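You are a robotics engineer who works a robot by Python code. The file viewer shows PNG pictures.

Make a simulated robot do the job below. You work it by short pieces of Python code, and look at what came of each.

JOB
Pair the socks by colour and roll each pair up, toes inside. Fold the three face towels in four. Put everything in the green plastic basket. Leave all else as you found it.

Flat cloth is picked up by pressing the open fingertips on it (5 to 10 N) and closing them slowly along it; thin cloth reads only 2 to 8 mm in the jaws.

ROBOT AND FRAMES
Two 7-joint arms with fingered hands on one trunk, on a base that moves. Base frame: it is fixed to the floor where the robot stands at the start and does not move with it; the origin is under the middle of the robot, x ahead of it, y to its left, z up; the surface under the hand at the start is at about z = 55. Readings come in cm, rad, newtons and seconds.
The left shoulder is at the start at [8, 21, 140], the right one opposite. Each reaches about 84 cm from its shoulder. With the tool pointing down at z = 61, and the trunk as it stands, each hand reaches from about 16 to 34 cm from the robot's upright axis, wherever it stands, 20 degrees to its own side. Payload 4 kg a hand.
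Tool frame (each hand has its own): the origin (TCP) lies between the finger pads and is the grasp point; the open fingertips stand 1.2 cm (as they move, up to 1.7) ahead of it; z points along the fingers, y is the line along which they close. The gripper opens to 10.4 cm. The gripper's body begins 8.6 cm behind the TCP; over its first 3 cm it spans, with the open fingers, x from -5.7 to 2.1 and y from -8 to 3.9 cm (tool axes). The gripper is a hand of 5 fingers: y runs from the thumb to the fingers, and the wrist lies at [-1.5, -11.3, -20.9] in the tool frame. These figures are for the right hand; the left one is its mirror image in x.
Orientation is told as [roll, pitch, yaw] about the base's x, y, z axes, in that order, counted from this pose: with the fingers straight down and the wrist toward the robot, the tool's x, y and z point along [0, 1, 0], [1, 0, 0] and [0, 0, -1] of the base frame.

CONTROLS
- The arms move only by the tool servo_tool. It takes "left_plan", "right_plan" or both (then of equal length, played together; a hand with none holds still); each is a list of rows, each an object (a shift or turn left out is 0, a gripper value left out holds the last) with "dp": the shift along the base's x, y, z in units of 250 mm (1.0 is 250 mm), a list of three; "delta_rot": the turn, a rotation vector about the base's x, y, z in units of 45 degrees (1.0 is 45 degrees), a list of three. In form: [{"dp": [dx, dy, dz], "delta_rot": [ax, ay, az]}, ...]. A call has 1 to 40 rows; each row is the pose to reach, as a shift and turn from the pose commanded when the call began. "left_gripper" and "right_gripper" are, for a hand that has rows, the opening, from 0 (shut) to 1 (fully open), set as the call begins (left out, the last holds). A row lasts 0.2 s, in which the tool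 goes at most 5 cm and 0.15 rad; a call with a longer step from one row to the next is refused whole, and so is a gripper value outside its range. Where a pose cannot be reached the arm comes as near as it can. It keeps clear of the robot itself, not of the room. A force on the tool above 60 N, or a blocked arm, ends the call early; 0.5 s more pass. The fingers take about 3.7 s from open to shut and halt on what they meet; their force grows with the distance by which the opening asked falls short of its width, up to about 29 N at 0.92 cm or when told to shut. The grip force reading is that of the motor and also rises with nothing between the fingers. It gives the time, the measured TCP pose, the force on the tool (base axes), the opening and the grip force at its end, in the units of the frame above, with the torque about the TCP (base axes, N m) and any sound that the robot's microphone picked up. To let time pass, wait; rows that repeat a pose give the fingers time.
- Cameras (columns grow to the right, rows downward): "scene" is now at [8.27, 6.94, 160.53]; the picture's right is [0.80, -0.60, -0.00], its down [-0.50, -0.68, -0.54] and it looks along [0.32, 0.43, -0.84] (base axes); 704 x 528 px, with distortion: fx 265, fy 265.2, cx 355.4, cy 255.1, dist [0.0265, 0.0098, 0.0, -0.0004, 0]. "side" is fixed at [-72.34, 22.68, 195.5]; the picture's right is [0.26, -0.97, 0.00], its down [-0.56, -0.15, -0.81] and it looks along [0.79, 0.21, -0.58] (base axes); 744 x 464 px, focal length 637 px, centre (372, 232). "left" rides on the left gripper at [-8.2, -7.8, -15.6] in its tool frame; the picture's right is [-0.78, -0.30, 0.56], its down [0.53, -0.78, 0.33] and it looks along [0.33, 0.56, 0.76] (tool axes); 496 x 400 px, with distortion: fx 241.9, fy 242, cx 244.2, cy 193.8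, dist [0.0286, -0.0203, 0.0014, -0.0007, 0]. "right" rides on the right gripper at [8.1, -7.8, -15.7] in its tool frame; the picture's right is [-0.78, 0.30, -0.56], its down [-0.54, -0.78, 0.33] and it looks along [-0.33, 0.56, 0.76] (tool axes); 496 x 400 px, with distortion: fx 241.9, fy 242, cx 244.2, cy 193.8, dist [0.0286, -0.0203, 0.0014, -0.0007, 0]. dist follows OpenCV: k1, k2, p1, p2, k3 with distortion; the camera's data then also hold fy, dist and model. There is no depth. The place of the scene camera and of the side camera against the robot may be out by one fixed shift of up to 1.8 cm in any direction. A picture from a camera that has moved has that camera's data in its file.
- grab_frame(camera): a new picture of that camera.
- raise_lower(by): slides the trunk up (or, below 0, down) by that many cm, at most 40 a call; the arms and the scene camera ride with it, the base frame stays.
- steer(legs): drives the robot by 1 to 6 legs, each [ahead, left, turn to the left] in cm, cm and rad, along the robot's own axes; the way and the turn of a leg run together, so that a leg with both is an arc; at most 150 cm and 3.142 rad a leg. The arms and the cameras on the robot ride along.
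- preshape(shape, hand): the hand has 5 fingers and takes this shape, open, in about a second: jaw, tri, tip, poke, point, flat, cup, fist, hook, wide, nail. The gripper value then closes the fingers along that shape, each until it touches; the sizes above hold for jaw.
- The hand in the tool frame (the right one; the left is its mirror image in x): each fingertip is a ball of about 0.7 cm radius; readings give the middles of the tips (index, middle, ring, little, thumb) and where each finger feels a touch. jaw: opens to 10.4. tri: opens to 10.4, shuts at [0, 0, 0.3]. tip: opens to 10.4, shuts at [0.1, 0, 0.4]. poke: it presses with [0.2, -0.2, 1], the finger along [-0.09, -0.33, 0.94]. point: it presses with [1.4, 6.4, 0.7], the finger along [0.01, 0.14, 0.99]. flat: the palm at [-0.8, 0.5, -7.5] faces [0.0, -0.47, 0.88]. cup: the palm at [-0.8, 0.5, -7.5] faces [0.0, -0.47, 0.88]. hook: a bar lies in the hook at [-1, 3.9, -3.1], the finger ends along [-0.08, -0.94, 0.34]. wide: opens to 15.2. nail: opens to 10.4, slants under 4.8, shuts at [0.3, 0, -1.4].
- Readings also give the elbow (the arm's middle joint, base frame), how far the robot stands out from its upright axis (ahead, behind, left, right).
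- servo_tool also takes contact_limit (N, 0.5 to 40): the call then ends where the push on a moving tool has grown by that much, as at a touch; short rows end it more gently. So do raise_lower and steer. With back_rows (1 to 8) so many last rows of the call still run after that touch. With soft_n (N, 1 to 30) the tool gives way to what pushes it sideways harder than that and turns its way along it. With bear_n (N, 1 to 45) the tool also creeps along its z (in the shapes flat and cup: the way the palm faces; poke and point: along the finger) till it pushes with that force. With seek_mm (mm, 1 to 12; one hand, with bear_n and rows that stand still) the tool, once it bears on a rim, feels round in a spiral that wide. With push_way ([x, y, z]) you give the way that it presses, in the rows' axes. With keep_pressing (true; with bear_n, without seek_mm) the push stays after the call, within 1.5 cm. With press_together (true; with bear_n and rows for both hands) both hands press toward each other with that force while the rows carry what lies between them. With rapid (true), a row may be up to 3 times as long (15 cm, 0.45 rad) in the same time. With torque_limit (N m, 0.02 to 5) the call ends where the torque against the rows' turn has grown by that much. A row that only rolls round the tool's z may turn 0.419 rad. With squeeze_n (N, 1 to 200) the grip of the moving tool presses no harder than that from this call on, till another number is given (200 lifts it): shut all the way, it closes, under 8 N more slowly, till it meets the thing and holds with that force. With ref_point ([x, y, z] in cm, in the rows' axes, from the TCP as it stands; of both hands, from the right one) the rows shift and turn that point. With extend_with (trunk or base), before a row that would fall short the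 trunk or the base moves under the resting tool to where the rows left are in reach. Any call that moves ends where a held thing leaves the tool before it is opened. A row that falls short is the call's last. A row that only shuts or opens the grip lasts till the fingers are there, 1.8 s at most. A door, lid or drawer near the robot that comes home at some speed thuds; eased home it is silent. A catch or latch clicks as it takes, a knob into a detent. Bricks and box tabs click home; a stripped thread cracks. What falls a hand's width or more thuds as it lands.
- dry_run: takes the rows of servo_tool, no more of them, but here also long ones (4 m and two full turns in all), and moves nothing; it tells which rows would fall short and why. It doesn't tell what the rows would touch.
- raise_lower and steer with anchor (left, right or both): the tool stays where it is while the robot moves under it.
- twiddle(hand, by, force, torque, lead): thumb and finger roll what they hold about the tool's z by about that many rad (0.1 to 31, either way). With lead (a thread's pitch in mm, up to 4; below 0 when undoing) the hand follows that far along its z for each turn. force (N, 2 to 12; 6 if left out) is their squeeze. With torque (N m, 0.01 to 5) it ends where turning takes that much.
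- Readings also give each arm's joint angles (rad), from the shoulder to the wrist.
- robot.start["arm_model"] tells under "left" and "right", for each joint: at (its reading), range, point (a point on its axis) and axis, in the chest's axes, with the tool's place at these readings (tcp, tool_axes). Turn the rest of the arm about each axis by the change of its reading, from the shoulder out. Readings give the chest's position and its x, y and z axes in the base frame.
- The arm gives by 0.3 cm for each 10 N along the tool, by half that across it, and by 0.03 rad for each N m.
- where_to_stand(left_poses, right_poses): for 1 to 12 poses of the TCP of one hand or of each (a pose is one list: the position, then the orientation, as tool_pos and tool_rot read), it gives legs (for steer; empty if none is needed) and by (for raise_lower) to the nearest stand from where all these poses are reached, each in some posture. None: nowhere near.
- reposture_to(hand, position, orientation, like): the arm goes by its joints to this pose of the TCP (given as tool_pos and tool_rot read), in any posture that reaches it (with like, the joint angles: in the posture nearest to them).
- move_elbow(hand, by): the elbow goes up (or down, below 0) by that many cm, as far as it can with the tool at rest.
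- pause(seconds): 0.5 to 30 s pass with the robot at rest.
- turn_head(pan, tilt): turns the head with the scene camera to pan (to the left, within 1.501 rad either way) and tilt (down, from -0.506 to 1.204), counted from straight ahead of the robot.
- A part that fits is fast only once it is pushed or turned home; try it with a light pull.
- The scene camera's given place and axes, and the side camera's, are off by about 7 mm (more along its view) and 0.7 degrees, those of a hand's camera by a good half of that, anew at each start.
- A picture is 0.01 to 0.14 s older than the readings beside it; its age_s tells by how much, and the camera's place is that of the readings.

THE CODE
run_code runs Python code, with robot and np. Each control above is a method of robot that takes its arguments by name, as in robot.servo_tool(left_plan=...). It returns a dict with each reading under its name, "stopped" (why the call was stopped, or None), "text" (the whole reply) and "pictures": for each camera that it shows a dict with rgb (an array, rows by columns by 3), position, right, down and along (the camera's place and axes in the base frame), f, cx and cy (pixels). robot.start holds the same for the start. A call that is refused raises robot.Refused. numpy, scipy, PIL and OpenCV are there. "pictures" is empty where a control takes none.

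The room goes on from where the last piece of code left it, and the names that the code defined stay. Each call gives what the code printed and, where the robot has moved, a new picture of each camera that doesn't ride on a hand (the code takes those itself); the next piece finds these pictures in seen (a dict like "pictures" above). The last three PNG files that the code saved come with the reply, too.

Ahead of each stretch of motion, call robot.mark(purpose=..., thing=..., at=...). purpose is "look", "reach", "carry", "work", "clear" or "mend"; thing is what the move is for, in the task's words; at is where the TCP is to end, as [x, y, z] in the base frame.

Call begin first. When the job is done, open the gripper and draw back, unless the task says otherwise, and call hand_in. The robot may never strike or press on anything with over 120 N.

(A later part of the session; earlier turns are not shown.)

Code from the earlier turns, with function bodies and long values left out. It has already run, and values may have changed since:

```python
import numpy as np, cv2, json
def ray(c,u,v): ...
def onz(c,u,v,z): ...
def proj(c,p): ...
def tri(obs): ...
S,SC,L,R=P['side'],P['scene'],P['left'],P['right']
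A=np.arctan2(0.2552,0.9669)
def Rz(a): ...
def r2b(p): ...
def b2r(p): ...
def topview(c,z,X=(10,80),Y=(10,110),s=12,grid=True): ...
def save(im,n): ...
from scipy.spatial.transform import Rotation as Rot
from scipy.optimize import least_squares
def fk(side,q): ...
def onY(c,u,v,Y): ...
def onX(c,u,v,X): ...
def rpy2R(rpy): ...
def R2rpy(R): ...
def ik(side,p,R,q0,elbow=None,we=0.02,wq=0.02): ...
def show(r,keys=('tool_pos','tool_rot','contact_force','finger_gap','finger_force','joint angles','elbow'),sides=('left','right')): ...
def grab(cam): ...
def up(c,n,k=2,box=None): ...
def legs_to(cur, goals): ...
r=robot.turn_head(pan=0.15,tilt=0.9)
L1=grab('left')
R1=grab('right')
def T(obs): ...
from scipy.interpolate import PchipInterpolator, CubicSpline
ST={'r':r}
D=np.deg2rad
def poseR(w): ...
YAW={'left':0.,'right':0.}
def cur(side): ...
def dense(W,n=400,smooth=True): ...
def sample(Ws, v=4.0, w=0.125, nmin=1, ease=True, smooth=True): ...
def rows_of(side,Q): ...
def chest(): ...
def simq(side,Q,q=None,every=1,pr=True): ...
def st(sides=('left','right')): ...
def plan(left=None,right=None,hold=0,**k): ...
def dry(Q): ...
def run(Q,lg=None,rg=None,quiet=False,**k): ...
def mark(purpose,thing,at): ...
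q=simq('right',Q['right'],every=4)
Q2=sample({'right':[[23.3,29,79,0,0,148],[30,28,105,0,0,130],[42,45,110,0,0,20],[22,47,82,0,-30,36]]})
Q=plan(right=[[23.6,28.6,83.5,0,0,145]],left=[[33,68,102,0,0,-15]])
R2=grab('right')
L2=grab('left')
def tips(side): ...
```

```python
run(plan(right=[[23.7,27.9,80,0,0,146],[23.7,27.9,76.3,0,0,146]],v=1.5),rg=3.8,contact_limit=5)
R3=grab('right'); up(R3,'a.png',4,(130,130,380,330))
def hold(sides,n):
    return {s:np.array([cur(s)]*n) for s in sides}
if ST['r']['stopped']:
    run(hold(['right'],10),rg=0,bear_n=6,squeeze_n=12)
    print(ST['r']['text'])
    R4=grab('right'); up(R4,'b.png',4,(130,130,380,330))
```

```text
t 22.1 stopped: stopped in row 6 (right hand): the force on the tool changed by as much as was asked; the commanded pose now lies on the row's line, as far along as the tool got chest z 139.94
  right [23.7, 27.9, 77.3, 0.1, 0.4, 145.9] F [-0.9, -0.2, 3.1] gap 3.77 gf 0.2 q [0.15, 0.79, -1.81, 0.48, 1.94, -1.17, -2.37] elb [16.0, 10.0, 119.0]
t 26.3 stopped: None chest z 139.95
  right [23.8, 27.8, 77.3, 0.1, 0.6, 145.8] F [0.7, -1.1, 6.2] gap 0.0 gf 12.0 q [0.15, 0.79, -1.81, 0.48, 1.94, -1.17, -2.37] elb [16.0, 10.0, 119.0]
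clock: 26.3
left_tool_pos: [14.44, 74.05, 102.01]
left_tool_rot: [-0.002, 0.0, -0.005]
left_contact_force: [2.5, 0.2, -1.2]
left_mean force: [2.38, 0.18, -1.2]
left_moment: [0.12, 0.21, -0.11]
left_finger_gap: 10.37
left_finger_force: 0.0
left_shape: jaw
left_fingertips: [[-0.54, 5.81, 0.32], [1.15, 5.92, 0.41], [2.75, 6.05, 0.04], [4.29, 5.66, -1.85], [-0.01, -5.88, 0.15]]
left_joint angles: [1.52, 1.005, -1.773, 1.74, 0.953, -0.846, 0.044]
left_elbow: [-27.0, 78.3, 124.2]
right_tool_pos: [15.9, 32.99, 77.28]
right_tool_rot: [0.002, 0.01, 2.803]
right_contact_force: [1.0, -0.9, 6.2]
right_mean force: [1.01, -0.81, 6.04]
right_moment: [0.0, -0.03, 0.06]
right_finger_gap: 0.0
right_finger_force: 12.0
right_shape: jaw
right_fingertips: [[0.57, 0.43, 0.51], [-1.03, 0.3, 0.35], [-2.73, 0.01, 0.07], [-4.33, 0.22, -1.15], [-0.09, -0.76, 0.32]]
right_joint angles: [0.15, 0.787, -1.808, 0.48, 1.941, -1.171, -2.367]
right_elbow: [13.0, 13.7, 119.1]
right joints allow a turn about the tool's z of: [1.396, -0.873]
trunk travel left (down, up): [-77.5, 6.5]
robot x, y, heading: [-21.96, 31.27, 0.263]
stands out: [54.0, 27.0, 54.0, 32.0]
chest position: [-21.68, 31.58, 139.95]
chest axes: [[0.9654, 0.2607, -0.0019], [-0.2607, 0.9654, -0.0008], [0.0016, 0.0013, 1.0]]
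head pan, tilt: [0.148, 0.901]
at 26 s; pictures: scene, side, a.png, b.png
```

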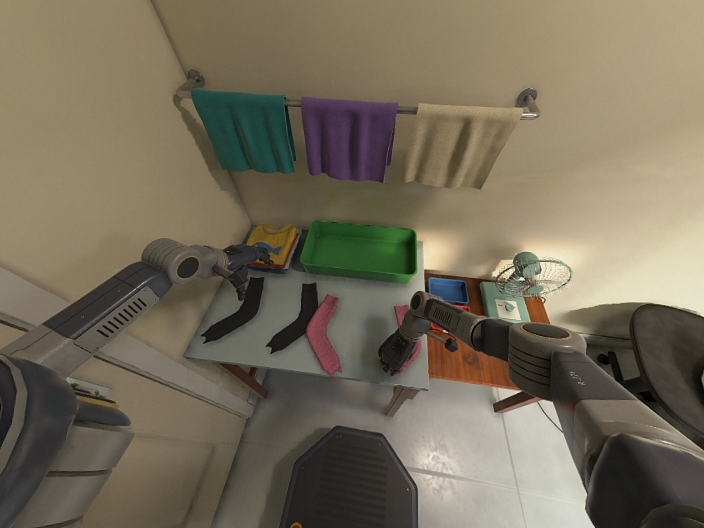

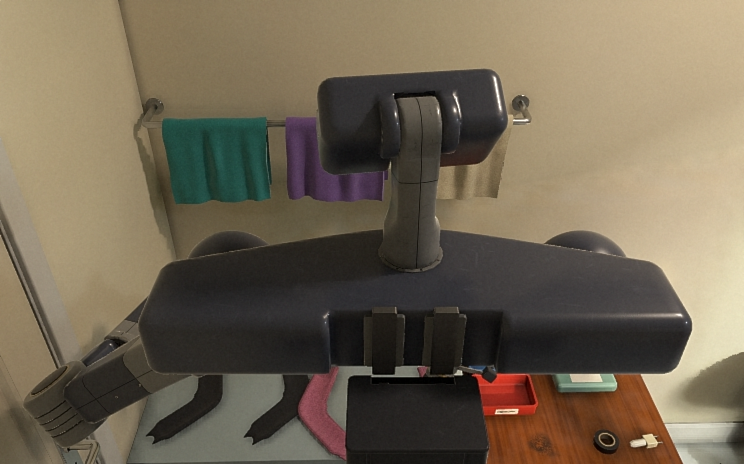

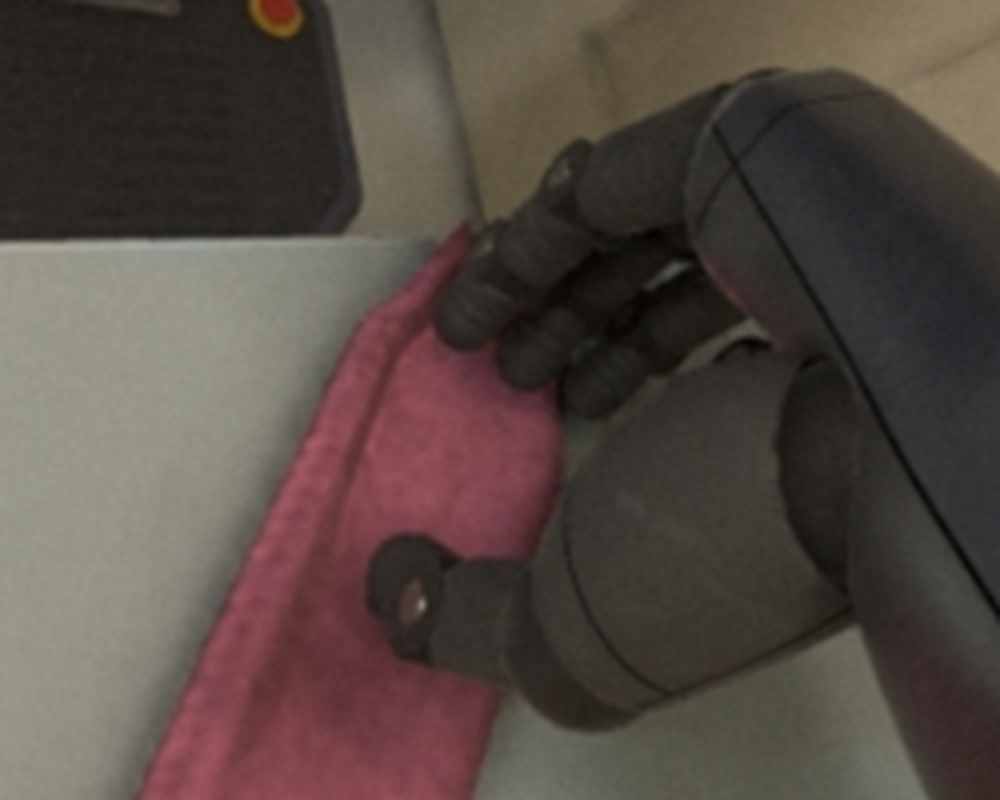

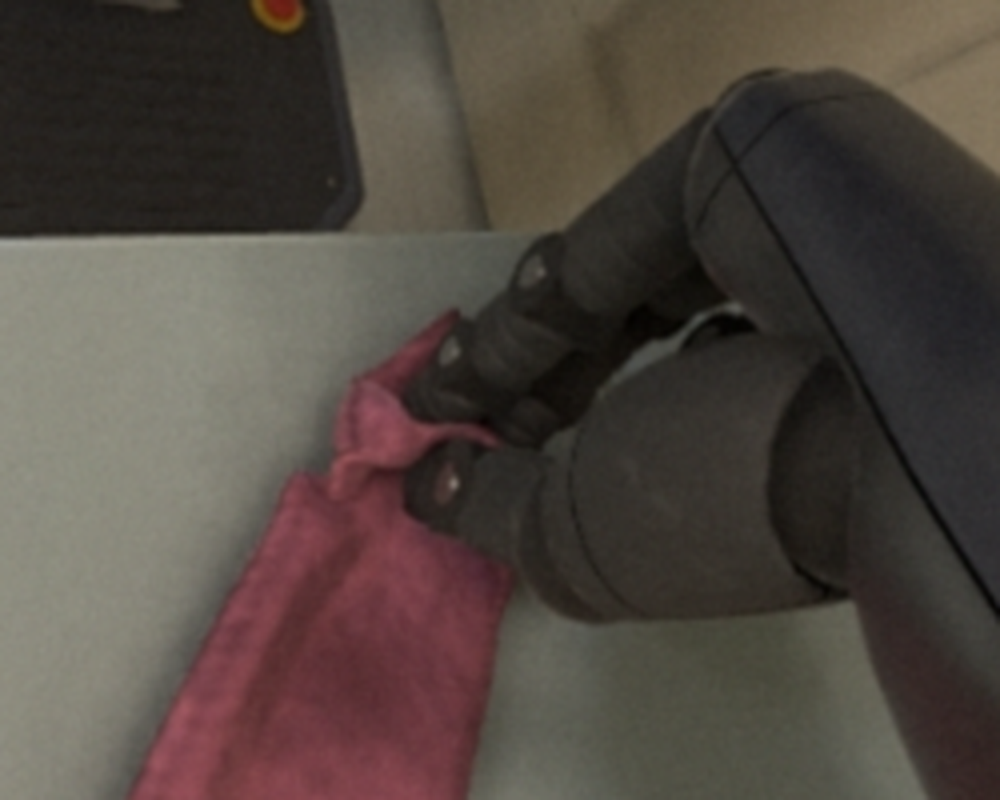

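```python
ZT=76.1
Q=plan(right=[[25,27.3,82,0,0,146],[32,28,98,0,0,130],[36,36,107,0,0,80],[40,47,107,0,-10,22]]); dry(Q)
mark('carry','pink sock',[22,47,80])
run(Q)
R5=grab('right'); up(R5,'a.png'); L5=grab('left'); up(L5,'b.png'); SC5=grab('scene'); up(SC5,'c.png',4,(220,200,470,400))
```

```text
rows 23 every row is in reach
right fingertips at the last pose, as now bent (base frame): [[26.6, 56.5, 106.5], [27.5, 55.1, 106.6], [28.2, 53.6, 106.8], [29.1, 52.3, 108.2], [26.0, 55.2, 106.5]]
t 31.8 stopped: None chest z 139.94
  right [39.9, 47.1, 106.9, -0.3, -10.2, 22.3] F [0.9, -0.4, -0.2] gap 0.0 gf 12.1 q [0.08, 1.33, -1.82, 1.43, 0.5, -1.0, 1.4] elb [24.0, 11.0, 133.0]
at 32 s; pictures: scene, side, a.png, b.png, c.png
```

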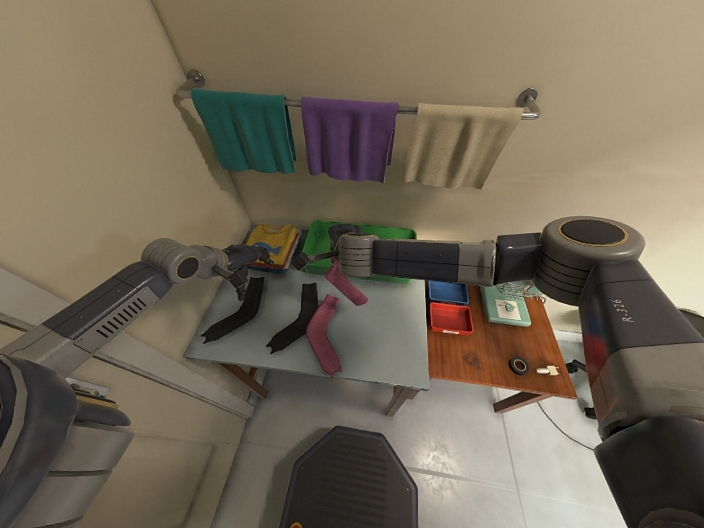

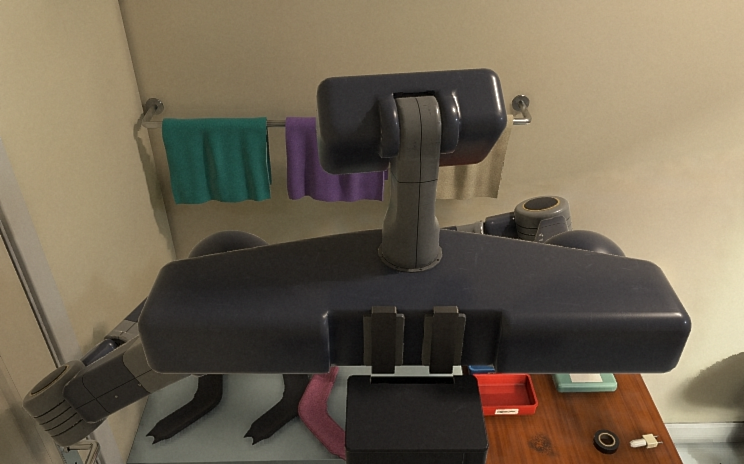

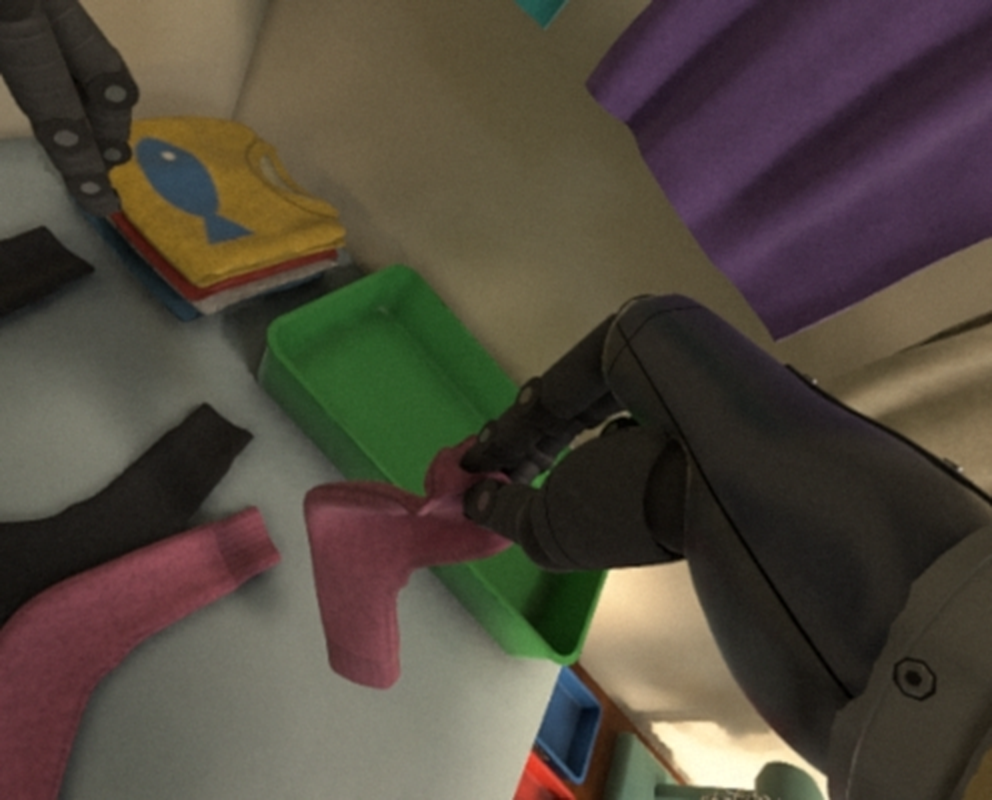

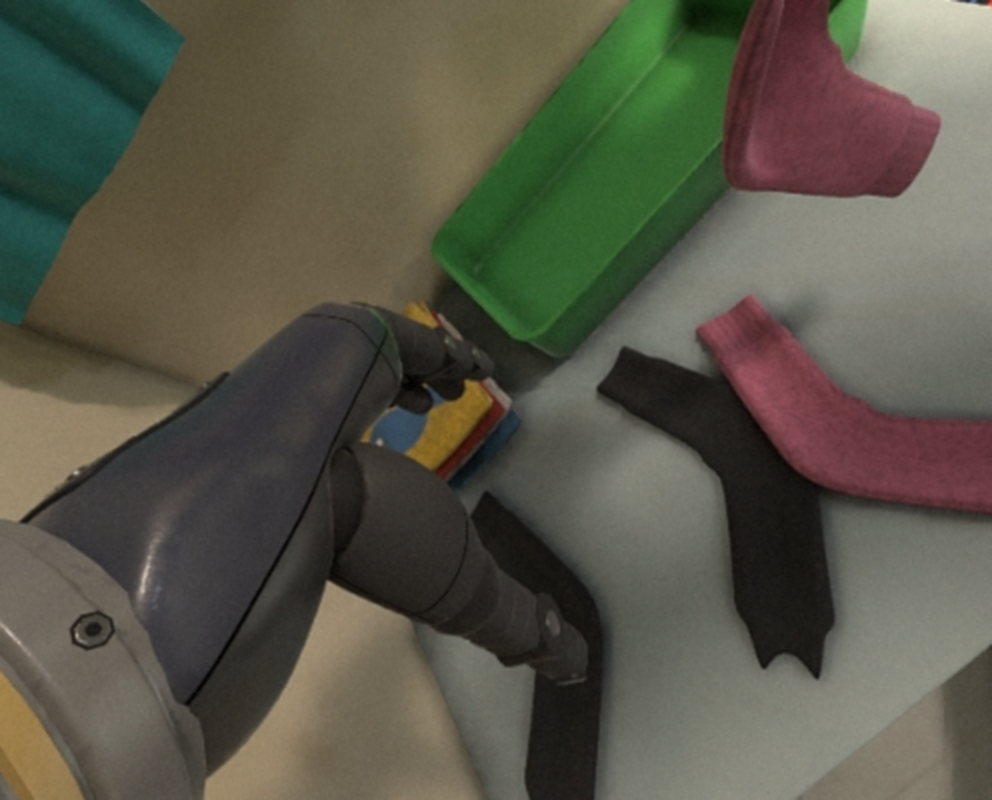

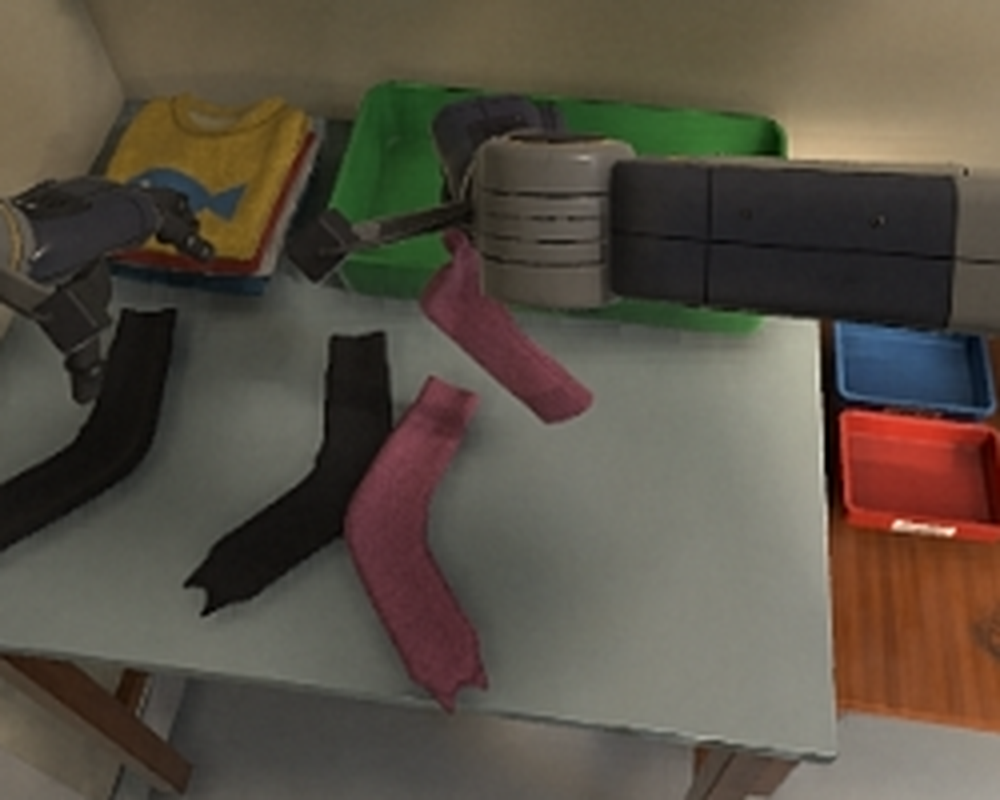

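```python
def corr(c,x):
    Rm=np.array([c['right'],c['down'],c['along']]).T
    Rn=Rm@Rot.from_rotvec(x[:3]).as_matrix()
    d=dict(c); d['position']=np.array(c['position'])+Rm@x[3:]; d['right'],d['down'],d['along']=Rn.T
    return d
h=lambda u,v:(u/2-0.25,v/2-0.25)
s5=lambda u,v:(220+u/4-0.375,200+v/4-0.375)
obs={
'p1cr':[('left',L1,h(690,386)),('left',L2,h(752,295)),('right',R1,h(36,227)),('right',R2,h(755,777)),('right',R5,h(281,560)),('scene',SC5,s5(479,393)),('side',S,h(678,734))],
'p1cl':[('left',L1,h(637,401)),('left',L2,h(697,329)),('right',R2,h(794,767)),('right',R5,h(256,507)),('scene',SC5,s5(431,375)),('side',S,h(639,729))],
'b2cr':[('left',L1,h(574,397)),('left',L2,h(624,346)),('right',R5,h(253,437)),('scene',SC5,s5(384,332)),('side',S,h(599,704))],
'b2cl':[('left',L1,h(540,430)),('left',L2,h(597,389)),('right',R5,h(205,403)),('scene',SC5,s5(331,336)),('side',S,h(562,711))],
'b2t1':[('left',L1,h(590,708)),('left',L2,h(767,669)),('scene',SC5,s5(183,586)),('side',S,h(488,874))],
'b2t2':[('left',L1,h(626,731)),('left',L2,h(819,680)),('scene',SC5,s5(205,616)),('side',S,h(507,889))],
'p1t1':[('left',L1,h(975,655)),('scene',SC5,s5(487,689)),('side',S,h(714,905))],
'p1t2':[('left',L1,h(956,702)),('scene',SC5,s5(451,714)),('side',S,h(692,919))],
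'p2t1':[('right',R1,h(27,630)),('right',R2,h(461,443)),('side',S,h(820,900))],
'p2t2':[('right',R1,h(48,677)),('right',R2,h(417,414)),('side',S,h(842,913))],
'p2cl':[('left',L1,h(915,243)),('left',L2,h(928,112)),('right',R1,h(288,358)),('side',S,h(834,729))],
'p2cr':[('left',L1,h(958,192)),('left',L2,h(946,57)),('right',R1,h(340,369)),('side',S,h(869,719))],
'b1cr':[('left',L2,h(487,492)),('right',R5,h(95,268)),('scene',SC5,s5(178,309)),('side',S,h(441,707))],
'tFR':[('right',R1,h(237,728)),('right',R2,h(141,444)),('left',L,h(985,662)),('scene',SC5,s5(837,755)),('side',S,h(953,914))],
'tBR':[('right',R1,h(475,222)),('left',L,h(640,374)),('right',R,h(131,281)),('left',L1,None),('side',S,h(891,568))],
'btr':[('side',S,h(1025,231)),('scene',SC,(532,103)),('left',L,h(594,102)),('scene',SC5,(522,110))],
'bbr':[('scene',SC,(475,192)),('left',L,h(661,259)),('right',R,h(204,208)),('right',R1,h(811,99)),('scene',SC5,(482,189))],
'tbr':[('side',S,h(540,400)),('left',L1,h(187,91)),('left',L2,h(183,40)),('right',R5,h(545,27)),('scene',SC5,(295,173))],
}
obs={k:[o for o in v if o[2] is not None] for k,v in obs.items()}
cams=['left','right','scene','side']; names=list(obs)
P_init=np.array([tri([(c,*uv) for _,c,uv in obs[k]])[0] for k in names])
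tipobs=[('right',R2,r2b([20.8,29.7,83.0]),h(497,410)),('right',R2,r2b([21.8,31.1,83.0]),h(527,430)),('right',R2,r2b([22.6,32.5,83.4]),h(561,444)),('right',R2,r2b([26.1,26.7,83.1]),h(461,553))]
def res(x):
    C={c:x[6*i:6*i+6] for i,c in enumerate(cams)}; Pp=x[24:].reshape(-1,3); e=[]
    for k,p in zip(names,Pp):
        for cn,c,uv in obs[k]: e+=list((proj(corr(c,C[cn]),p)[0]-uv)/0.8)
        if k[0:2] in('tF','tB'): e.append((p[2]-ZT)/0.15)
        if k[:2] in ('b1','b2','p1','p2'): e.append((p[2]-ZT-0.35)/0.3)
    for cn,c,p,uv in tipobs: e+=list((proj(corr(c,C[cn]),p)[0]-uv)/1.5)
    for c in cams:
        e+=list(C[c][:3]/(0.006 if c in('left','right') else 0.012))+list(C[c][3:]/(0.35 if c in('left','right') else 1.2))
    return np.array(e)
sol=least_squares(res,np.concatenate([np.zeros(24),P_init.ravel()]),loss='soft_l1')
CAL={c:sol.x[6*i:6*i+6] for i,c in enumerate(cams)}
print('rms',np.sqrt(np.mean(sol.fun**2)))
for c in cams: print(c,np.rad2deg(CAL[c][:3]).round(2),CAL[c][3:].round(2))
for k,p in zip(names,sol.x[24:].reshape(-1,3)): print(k,b2r(p).round(1))
_grab=grab
def grab(cam): return corr(_grab(cam),CAL[cam])
R5c,L5c,SC5c=corr(R5,CAL['right']),corr(L5,CAL['left']),corr(SC5,CAL['scene'])
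print('hanging cuff',T([(R5c,*h(332,668)),(L5c,*h(893,196)),(SC5c,*s5(548,422))]),T([(R5c,*h(397,682)),(L5c,*h(940,118)),(SC5c,*s5(593,400))]))
print('heel',T([(R5c,*h(305,500)),(L5c,*h(728,180)),(SC5c,*s5(420,303))]))
```

```text
rms 0.6959433169339038
left [-0.14 -0.18 -0.81] [-0.39 -0.23  0.26]
right [-0.36 -0.03 -0.1 ] [-0.23 -0.09  0.35]
scene [ 0.33  0.26 -0.28] [0.77 1.52 0.33]
side [-0.34 -0.3  -0.25] [ 0.62 -0.25 -0.1 ]
p1cr [43.7 48.8 76.7]
p1cl [45.2 53.6 76.5]
b2cr [49.1 58.8 76.5]
b2cl [47.8 63.6 76.6]
b2t1 [23.7 68.7 76.4]
b2t2 [21.7 66.4 76.4]
p1t1 [20.  43.6 76.3]
p1t2 [18.2 45.9 76.4]
p2t1 [20.8 32.2 76.2]
p2t2 [19.1 29.7 76.3]
p2cl [45.1 29.3 76.4]
p2cr [47.  24.8 76.6]
b1cr [48.5 78.8 76.4]
tFR [19.6 17.8 76. ]
tBR [76.7 19.6 76.1]
btr [ 67.2   9.1 133.4]
bbr [ 66.1  10.4 112.4]
tbr [ 64.5  65.1 112.8]
hanging cuff (array([38.3, 41.7, 84.5]), [0.42, 0.14, 0.3]) (array([39.1, 38.4, 87.6]), [0.86, 0.7, 0.21])
heel (array([39. , 51.3, 97.1]), [0.34, 0.14, 0.32])
at 32 s; pictures: none, as the robot has not moved
```

```python
Lw=[[38,76,101,0,0,-5],[39,77,101,0,0,-3],[39,77,101,0,0,-3],[39,77,101,0,0,-3]]
Rw=[[46.5,58,100,0,-14,37],[43,58,96.5,0,-18,37],[33,53.5,87.5,0,-32,37],[24.8,49,80.3,0,-45,37]]
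Q=plan(left=Lw,right=Rw,v=2.6); dry(Q); simq('left',Q['left'],every=5); simq('right',Q['right'],every=3)
```

```text
rows 19 every row is in reach
left fingertips at the last pose, as now bent (base frame): [[23.8, 85.0, 100.7], [23.6, 86.7, 100.6], [23.3, 88.4, 101.0], [22.8, 89.8, 102.9], [12.3, 83.2, 100.8]]
right fingertips at the last pose, as now bent (base frame): [[11.4, 54.6, 80.2], [12.7, 53.5, 80.3], [13.6, 52.1, 80.2], [14.4, 50.5, 81.3], [11.4, 53.4, 79.6]]
[ 33.  69. 102.  -0.   0. -14.] [ 1.51  1.01 -1.76  1.71  0.97 -0.84  0.04] 0.0 [ -6.  83. 124.]
[ 38.  76. 101.  -0.   0.  -6.] [ 1.41  1.04 -1.66  1.46  1.05 -0.79  0.  ] 0.0 [ -3.  83. 125.]
[ 39.  77. 101.   0.   0.  -3.] [ 1.36  1.05 -1.63  1.39  1.05 -0.79  0.03] 0.0 [ -2.  83. 125.]
[ 39.  77. 101.   0.   0.  -3.] [ 1.36  1.05 -1.63  1.39  1.05 -0.79  0.03] 0.0 [ -2.  83. 125.]
[ 39.  77. 101.   0.   0.  -3.] [ 1.36  1.05 -1.63  1.39  1.05 -0.79  0.03] 0.0 [ -2.  83. 125.]
[ 41.  48. 107.  -0. -10.  24.] [ 0.04  1.33 -1.81  1.36  0.53 -0.95  1.37] 0.0 [ 24.  12. 133.]
[ 45.  54. 104.  -0. -11.  32.] [-0.16  1.29 -1.8   0.97  0.66 -0.66  1.15] 0.0 [ 24.  18. 132.]
[ 46.  58.  99.   0. -15.  37.] [-0.33  1.17 -1.78  0.66  0.54 -0.41  1.14] 0.0 [ 22.  22. 128.]
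[ 40.  57.  94.   0. -22.  37.] [-0.24  0.91 -1.65  0.83 -0.22 -0.51  1.6 ] 0.0 [ 19.  19. 122.]
[ 34.  54.  89.   0. -30.  37.] [-0.13  0.68 -1.71  0.89 -0.84 -0.62  2.02] 0.0 [ 14.  16. 117.]
[ 29.  51.  84.   0. -38.  37.] [-0.15  0.54 -1.87  0.75 -1.22 -0.85  2.44] 0.0 [ 11.  16. 114.]
[ 25.  49.  80.   0. -45.  37.] [-0.41  0.41 -1.84  0.45 -1.31 -1.1   2.73] 0.0 [  7.  18. 113.]
at 32 s; pictures: scene, side
```

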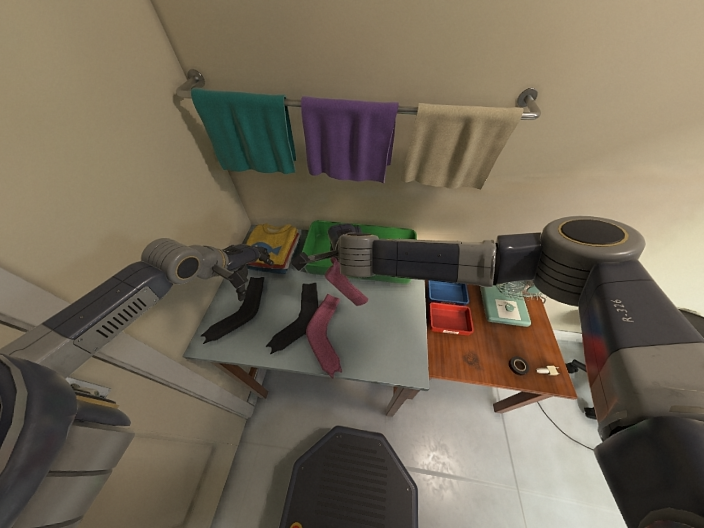

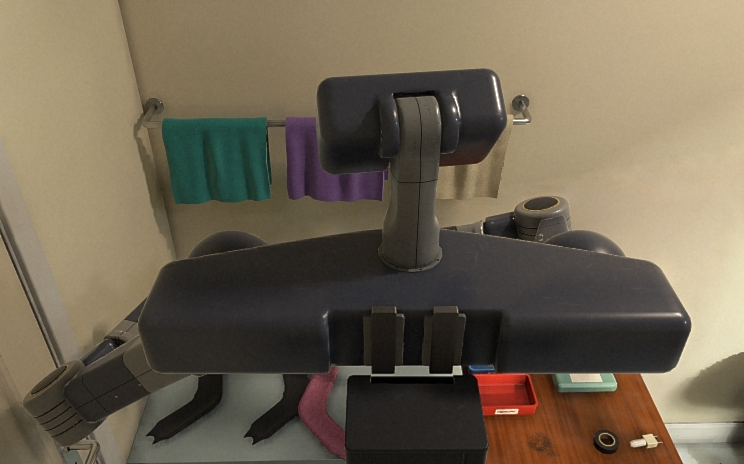

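```python
Q=plan(left=Lw[:2],right=Rw[:2],v=2.4); run(Q)
R6=grab('right'); up(R6,'a.png'); L6=grab('left'); SC6=grab('scene'); up(SC6,'c.png',4,(220,200,470,400))
save(np.hstack([topview(R6,76.8,X=(14,56),Y=(36,70),s=18),topview(L6,76.8,X=(14,56),Y=(36,70),s=18)]),'b.png')
```

```text
t 34.8 stopped: None chest z 139.94
  left [39.0, 77.0, 101.0, -0.3, 0.1, -3.3] F [-0.7, -0.0, -1.4] gap 10.37 gf 0.1 q [1.37, 1.04, -1.61, 1.4, 1.04, -0.8, 0.01] elb [-2.0, 83.0, 125.0]
  right [43.0, 58.1, 96.5, 0.2, -18.0, 36.8] F [1.0, -0.5, -0.1] gap 0.0 gf 12.2 q [-0.28, 1.07, -1.73, 0.77, 0.19, -0.47, 1.39] elb [21.0, 21.0, 126.0]
at 35 s; pictures: scene, side, a.png, c.png, b.png
```

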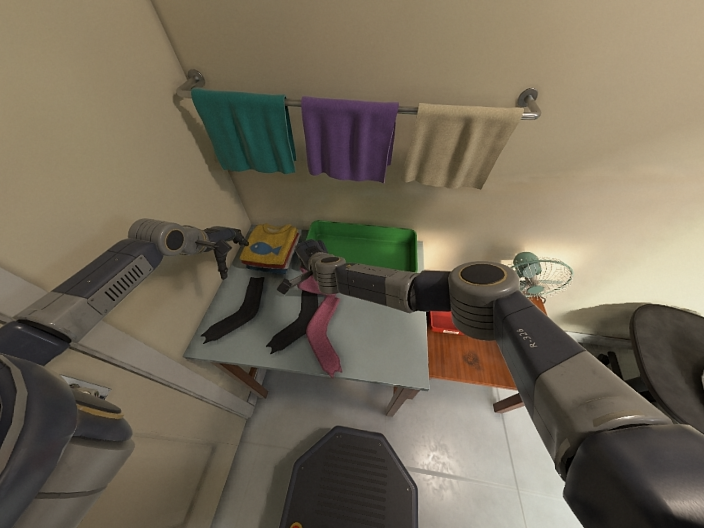

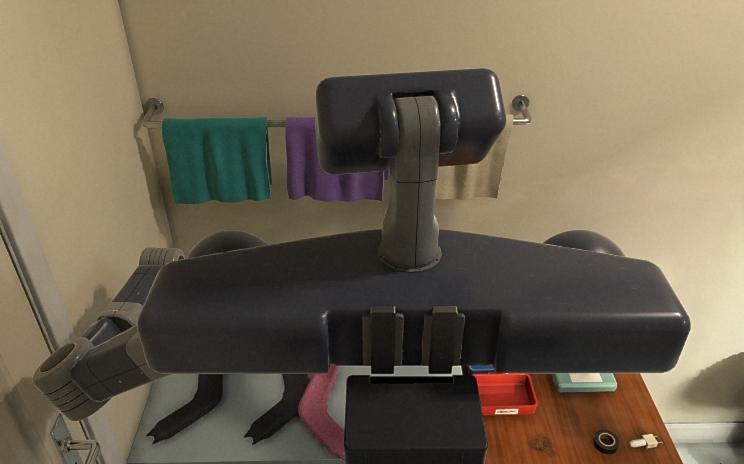

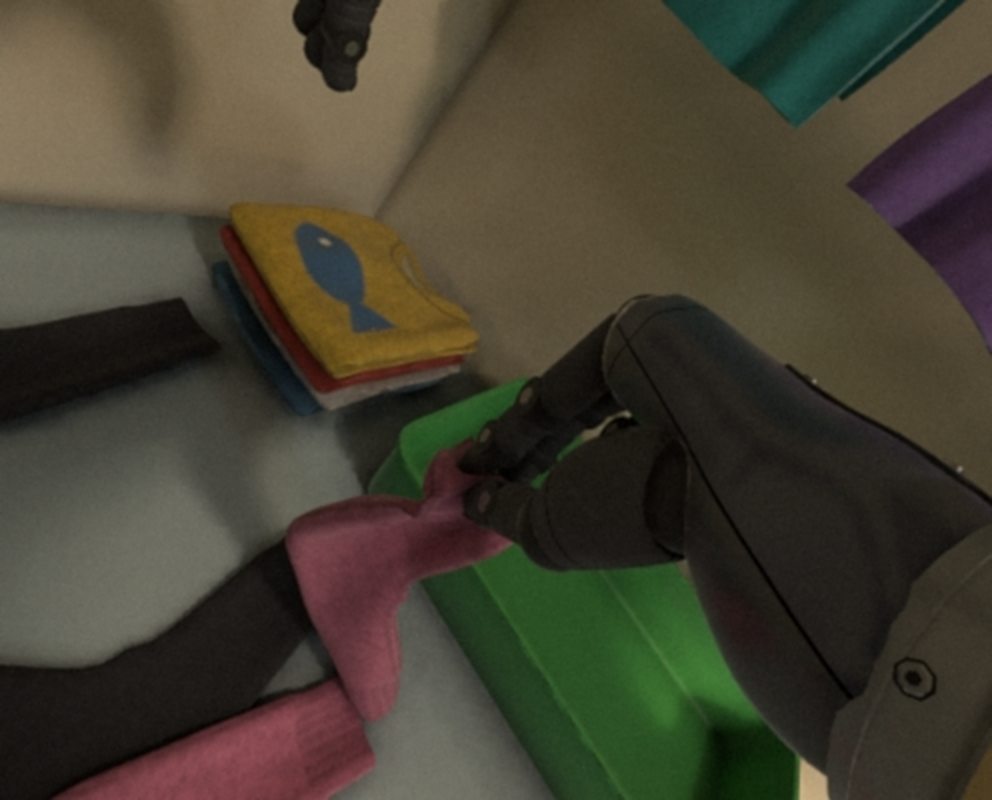

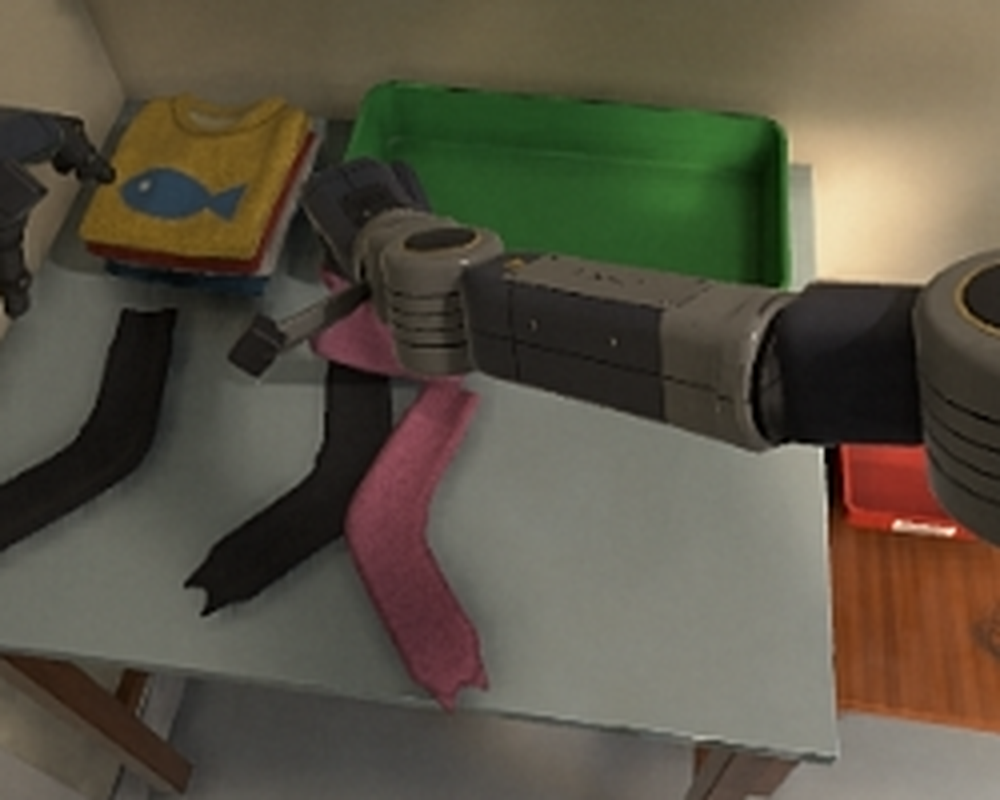

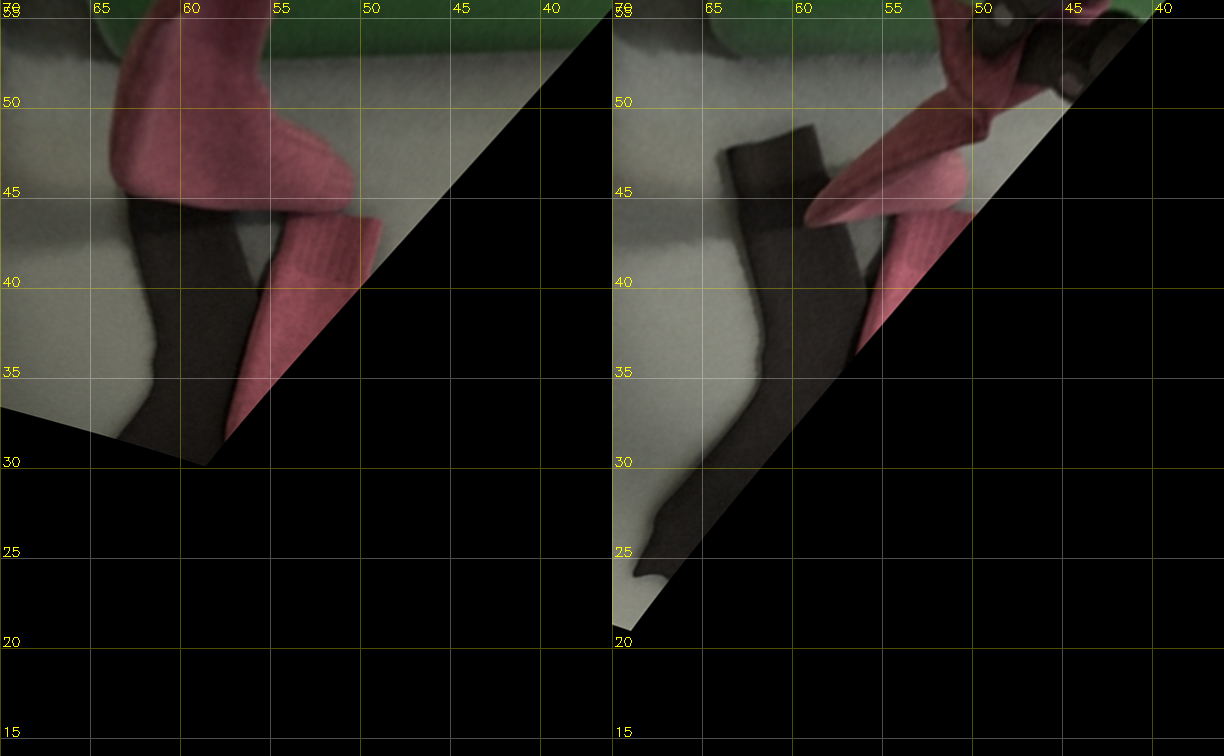

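```python
Q=plan(right=[[34,55,87.8,0,-30,37],[24.8,49.2,80.5,0,-42,37]],v=2.2); run(Q)
R7=grab('right'); up(R7,'a.png'); L7=grab('left'); SC7=grab('scene'); up(SC7,'c.png',4,(220,200,470,400))
save(np.hstack([topview(R7,77.2,X=(14,56),Y=(36,70),s=18),topview(SC7,77.2,X=(14,56),Y=(36,70),s=18)]),'b.png')
```

```text
t 38.7 stopped: None chest z 139.98
  right [24.7, 49.2, 80.5, 0.1, -41.8, 37.1] F [0.8, -0.3, 0.1] gap 0.0 gf 11.6 q [-0.26, 0.41, -1.86, 0.58, -1.35, -1.02, 2.63] elb [7.0, 16.0, 113.0]
at 39 s; pictures: scene, side, a.png, c.png, b.png
```

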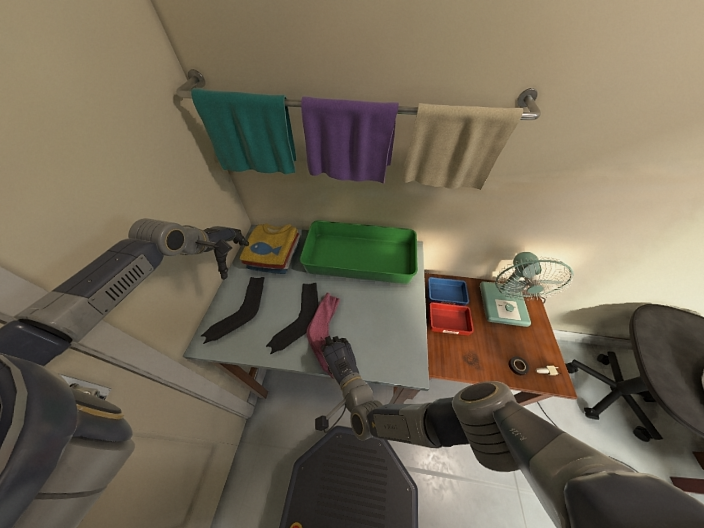

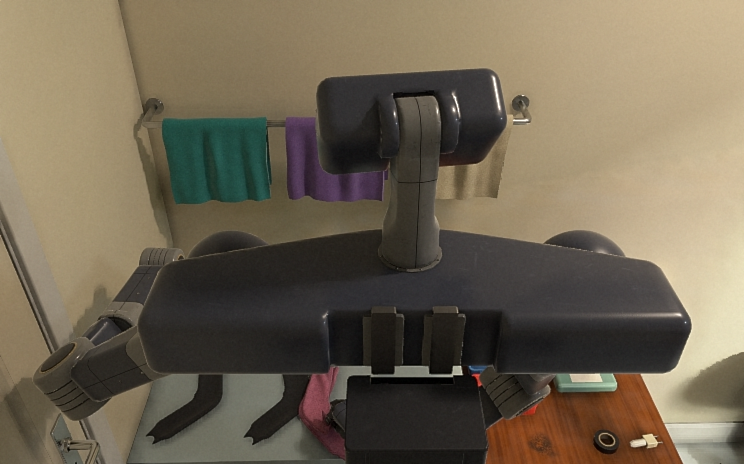

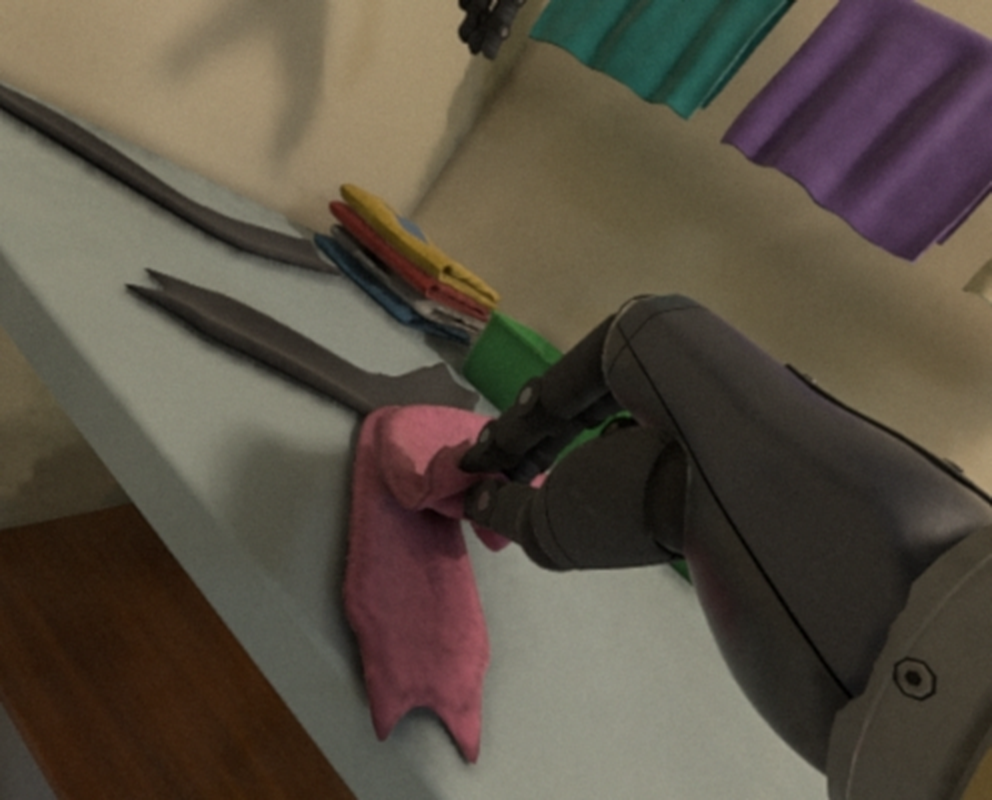

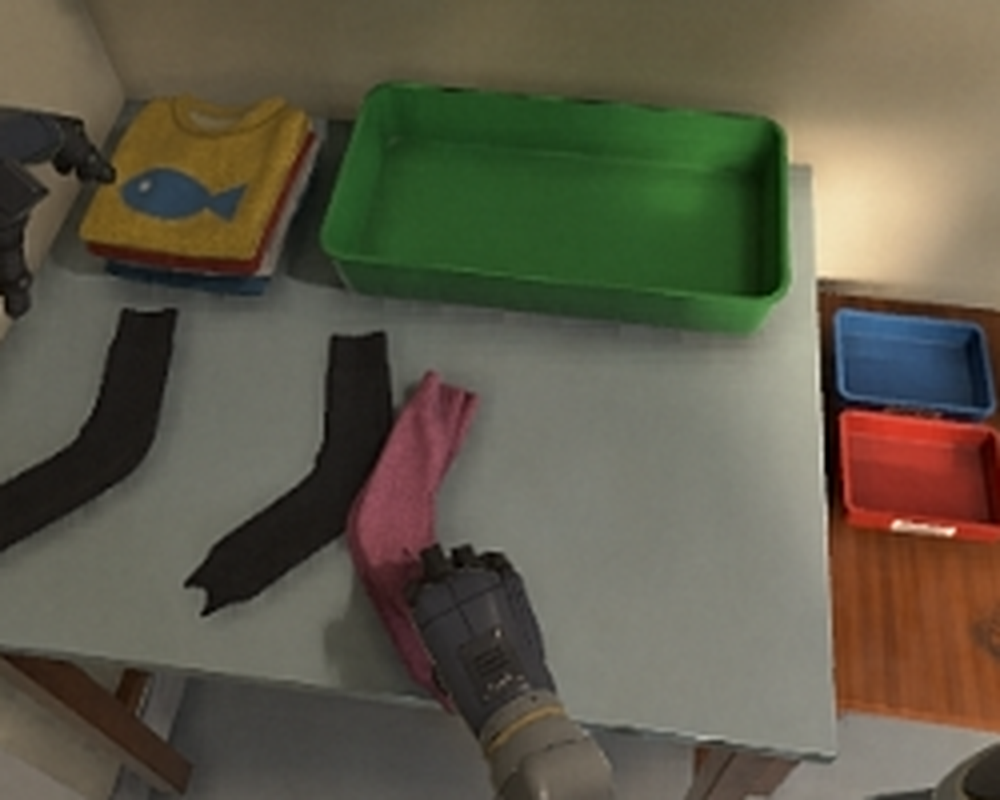

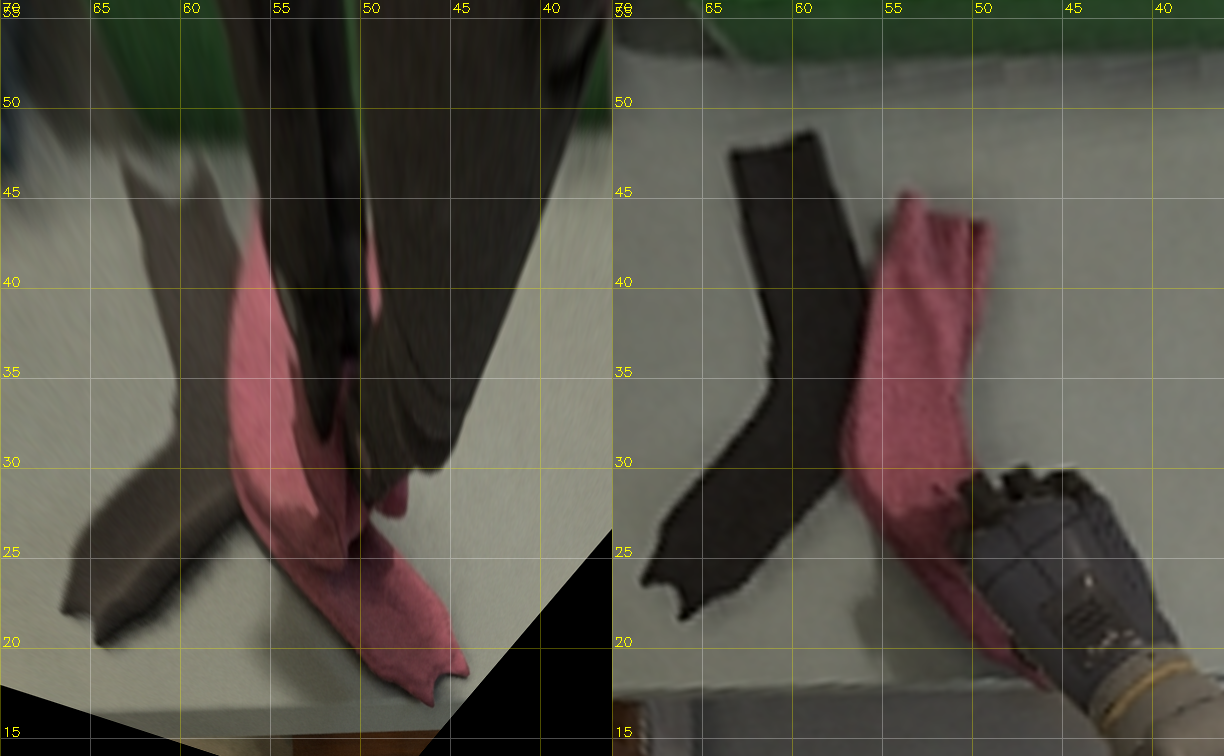

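```python
mark('clear','pink sock',[21,46,83])
c=cur('right')
Q={'right':np.vstack([[c]*3,sample({'right':[c,[22.8,47.7,80.8,0,-42,37],[20.5,46,83.5,0,-30,37]]},v=1.2)['right']])}
run(Q,rg=4.5)
R8=grab('right'); up(R8,'a.png'); L8=grab('left'); SC8=grab('scene'); up(SC8,'c.png',4,(220,200,470,400))
```

```text
t 42.0 stopped: None chest z 139.98
  right [20.5, 46.0, 83.5, -0.2, -30.0, 37.2] F [0.6, -0.5, -1.4] gap 4.56 gf 0.1 q [0.37, 0.47, -2.28, 1.14, -1.12, -0.9, 2.15] elb [8.0, 8.0, 114.0]
at 42 s; pictures: scene, side, a.png, c.png
```

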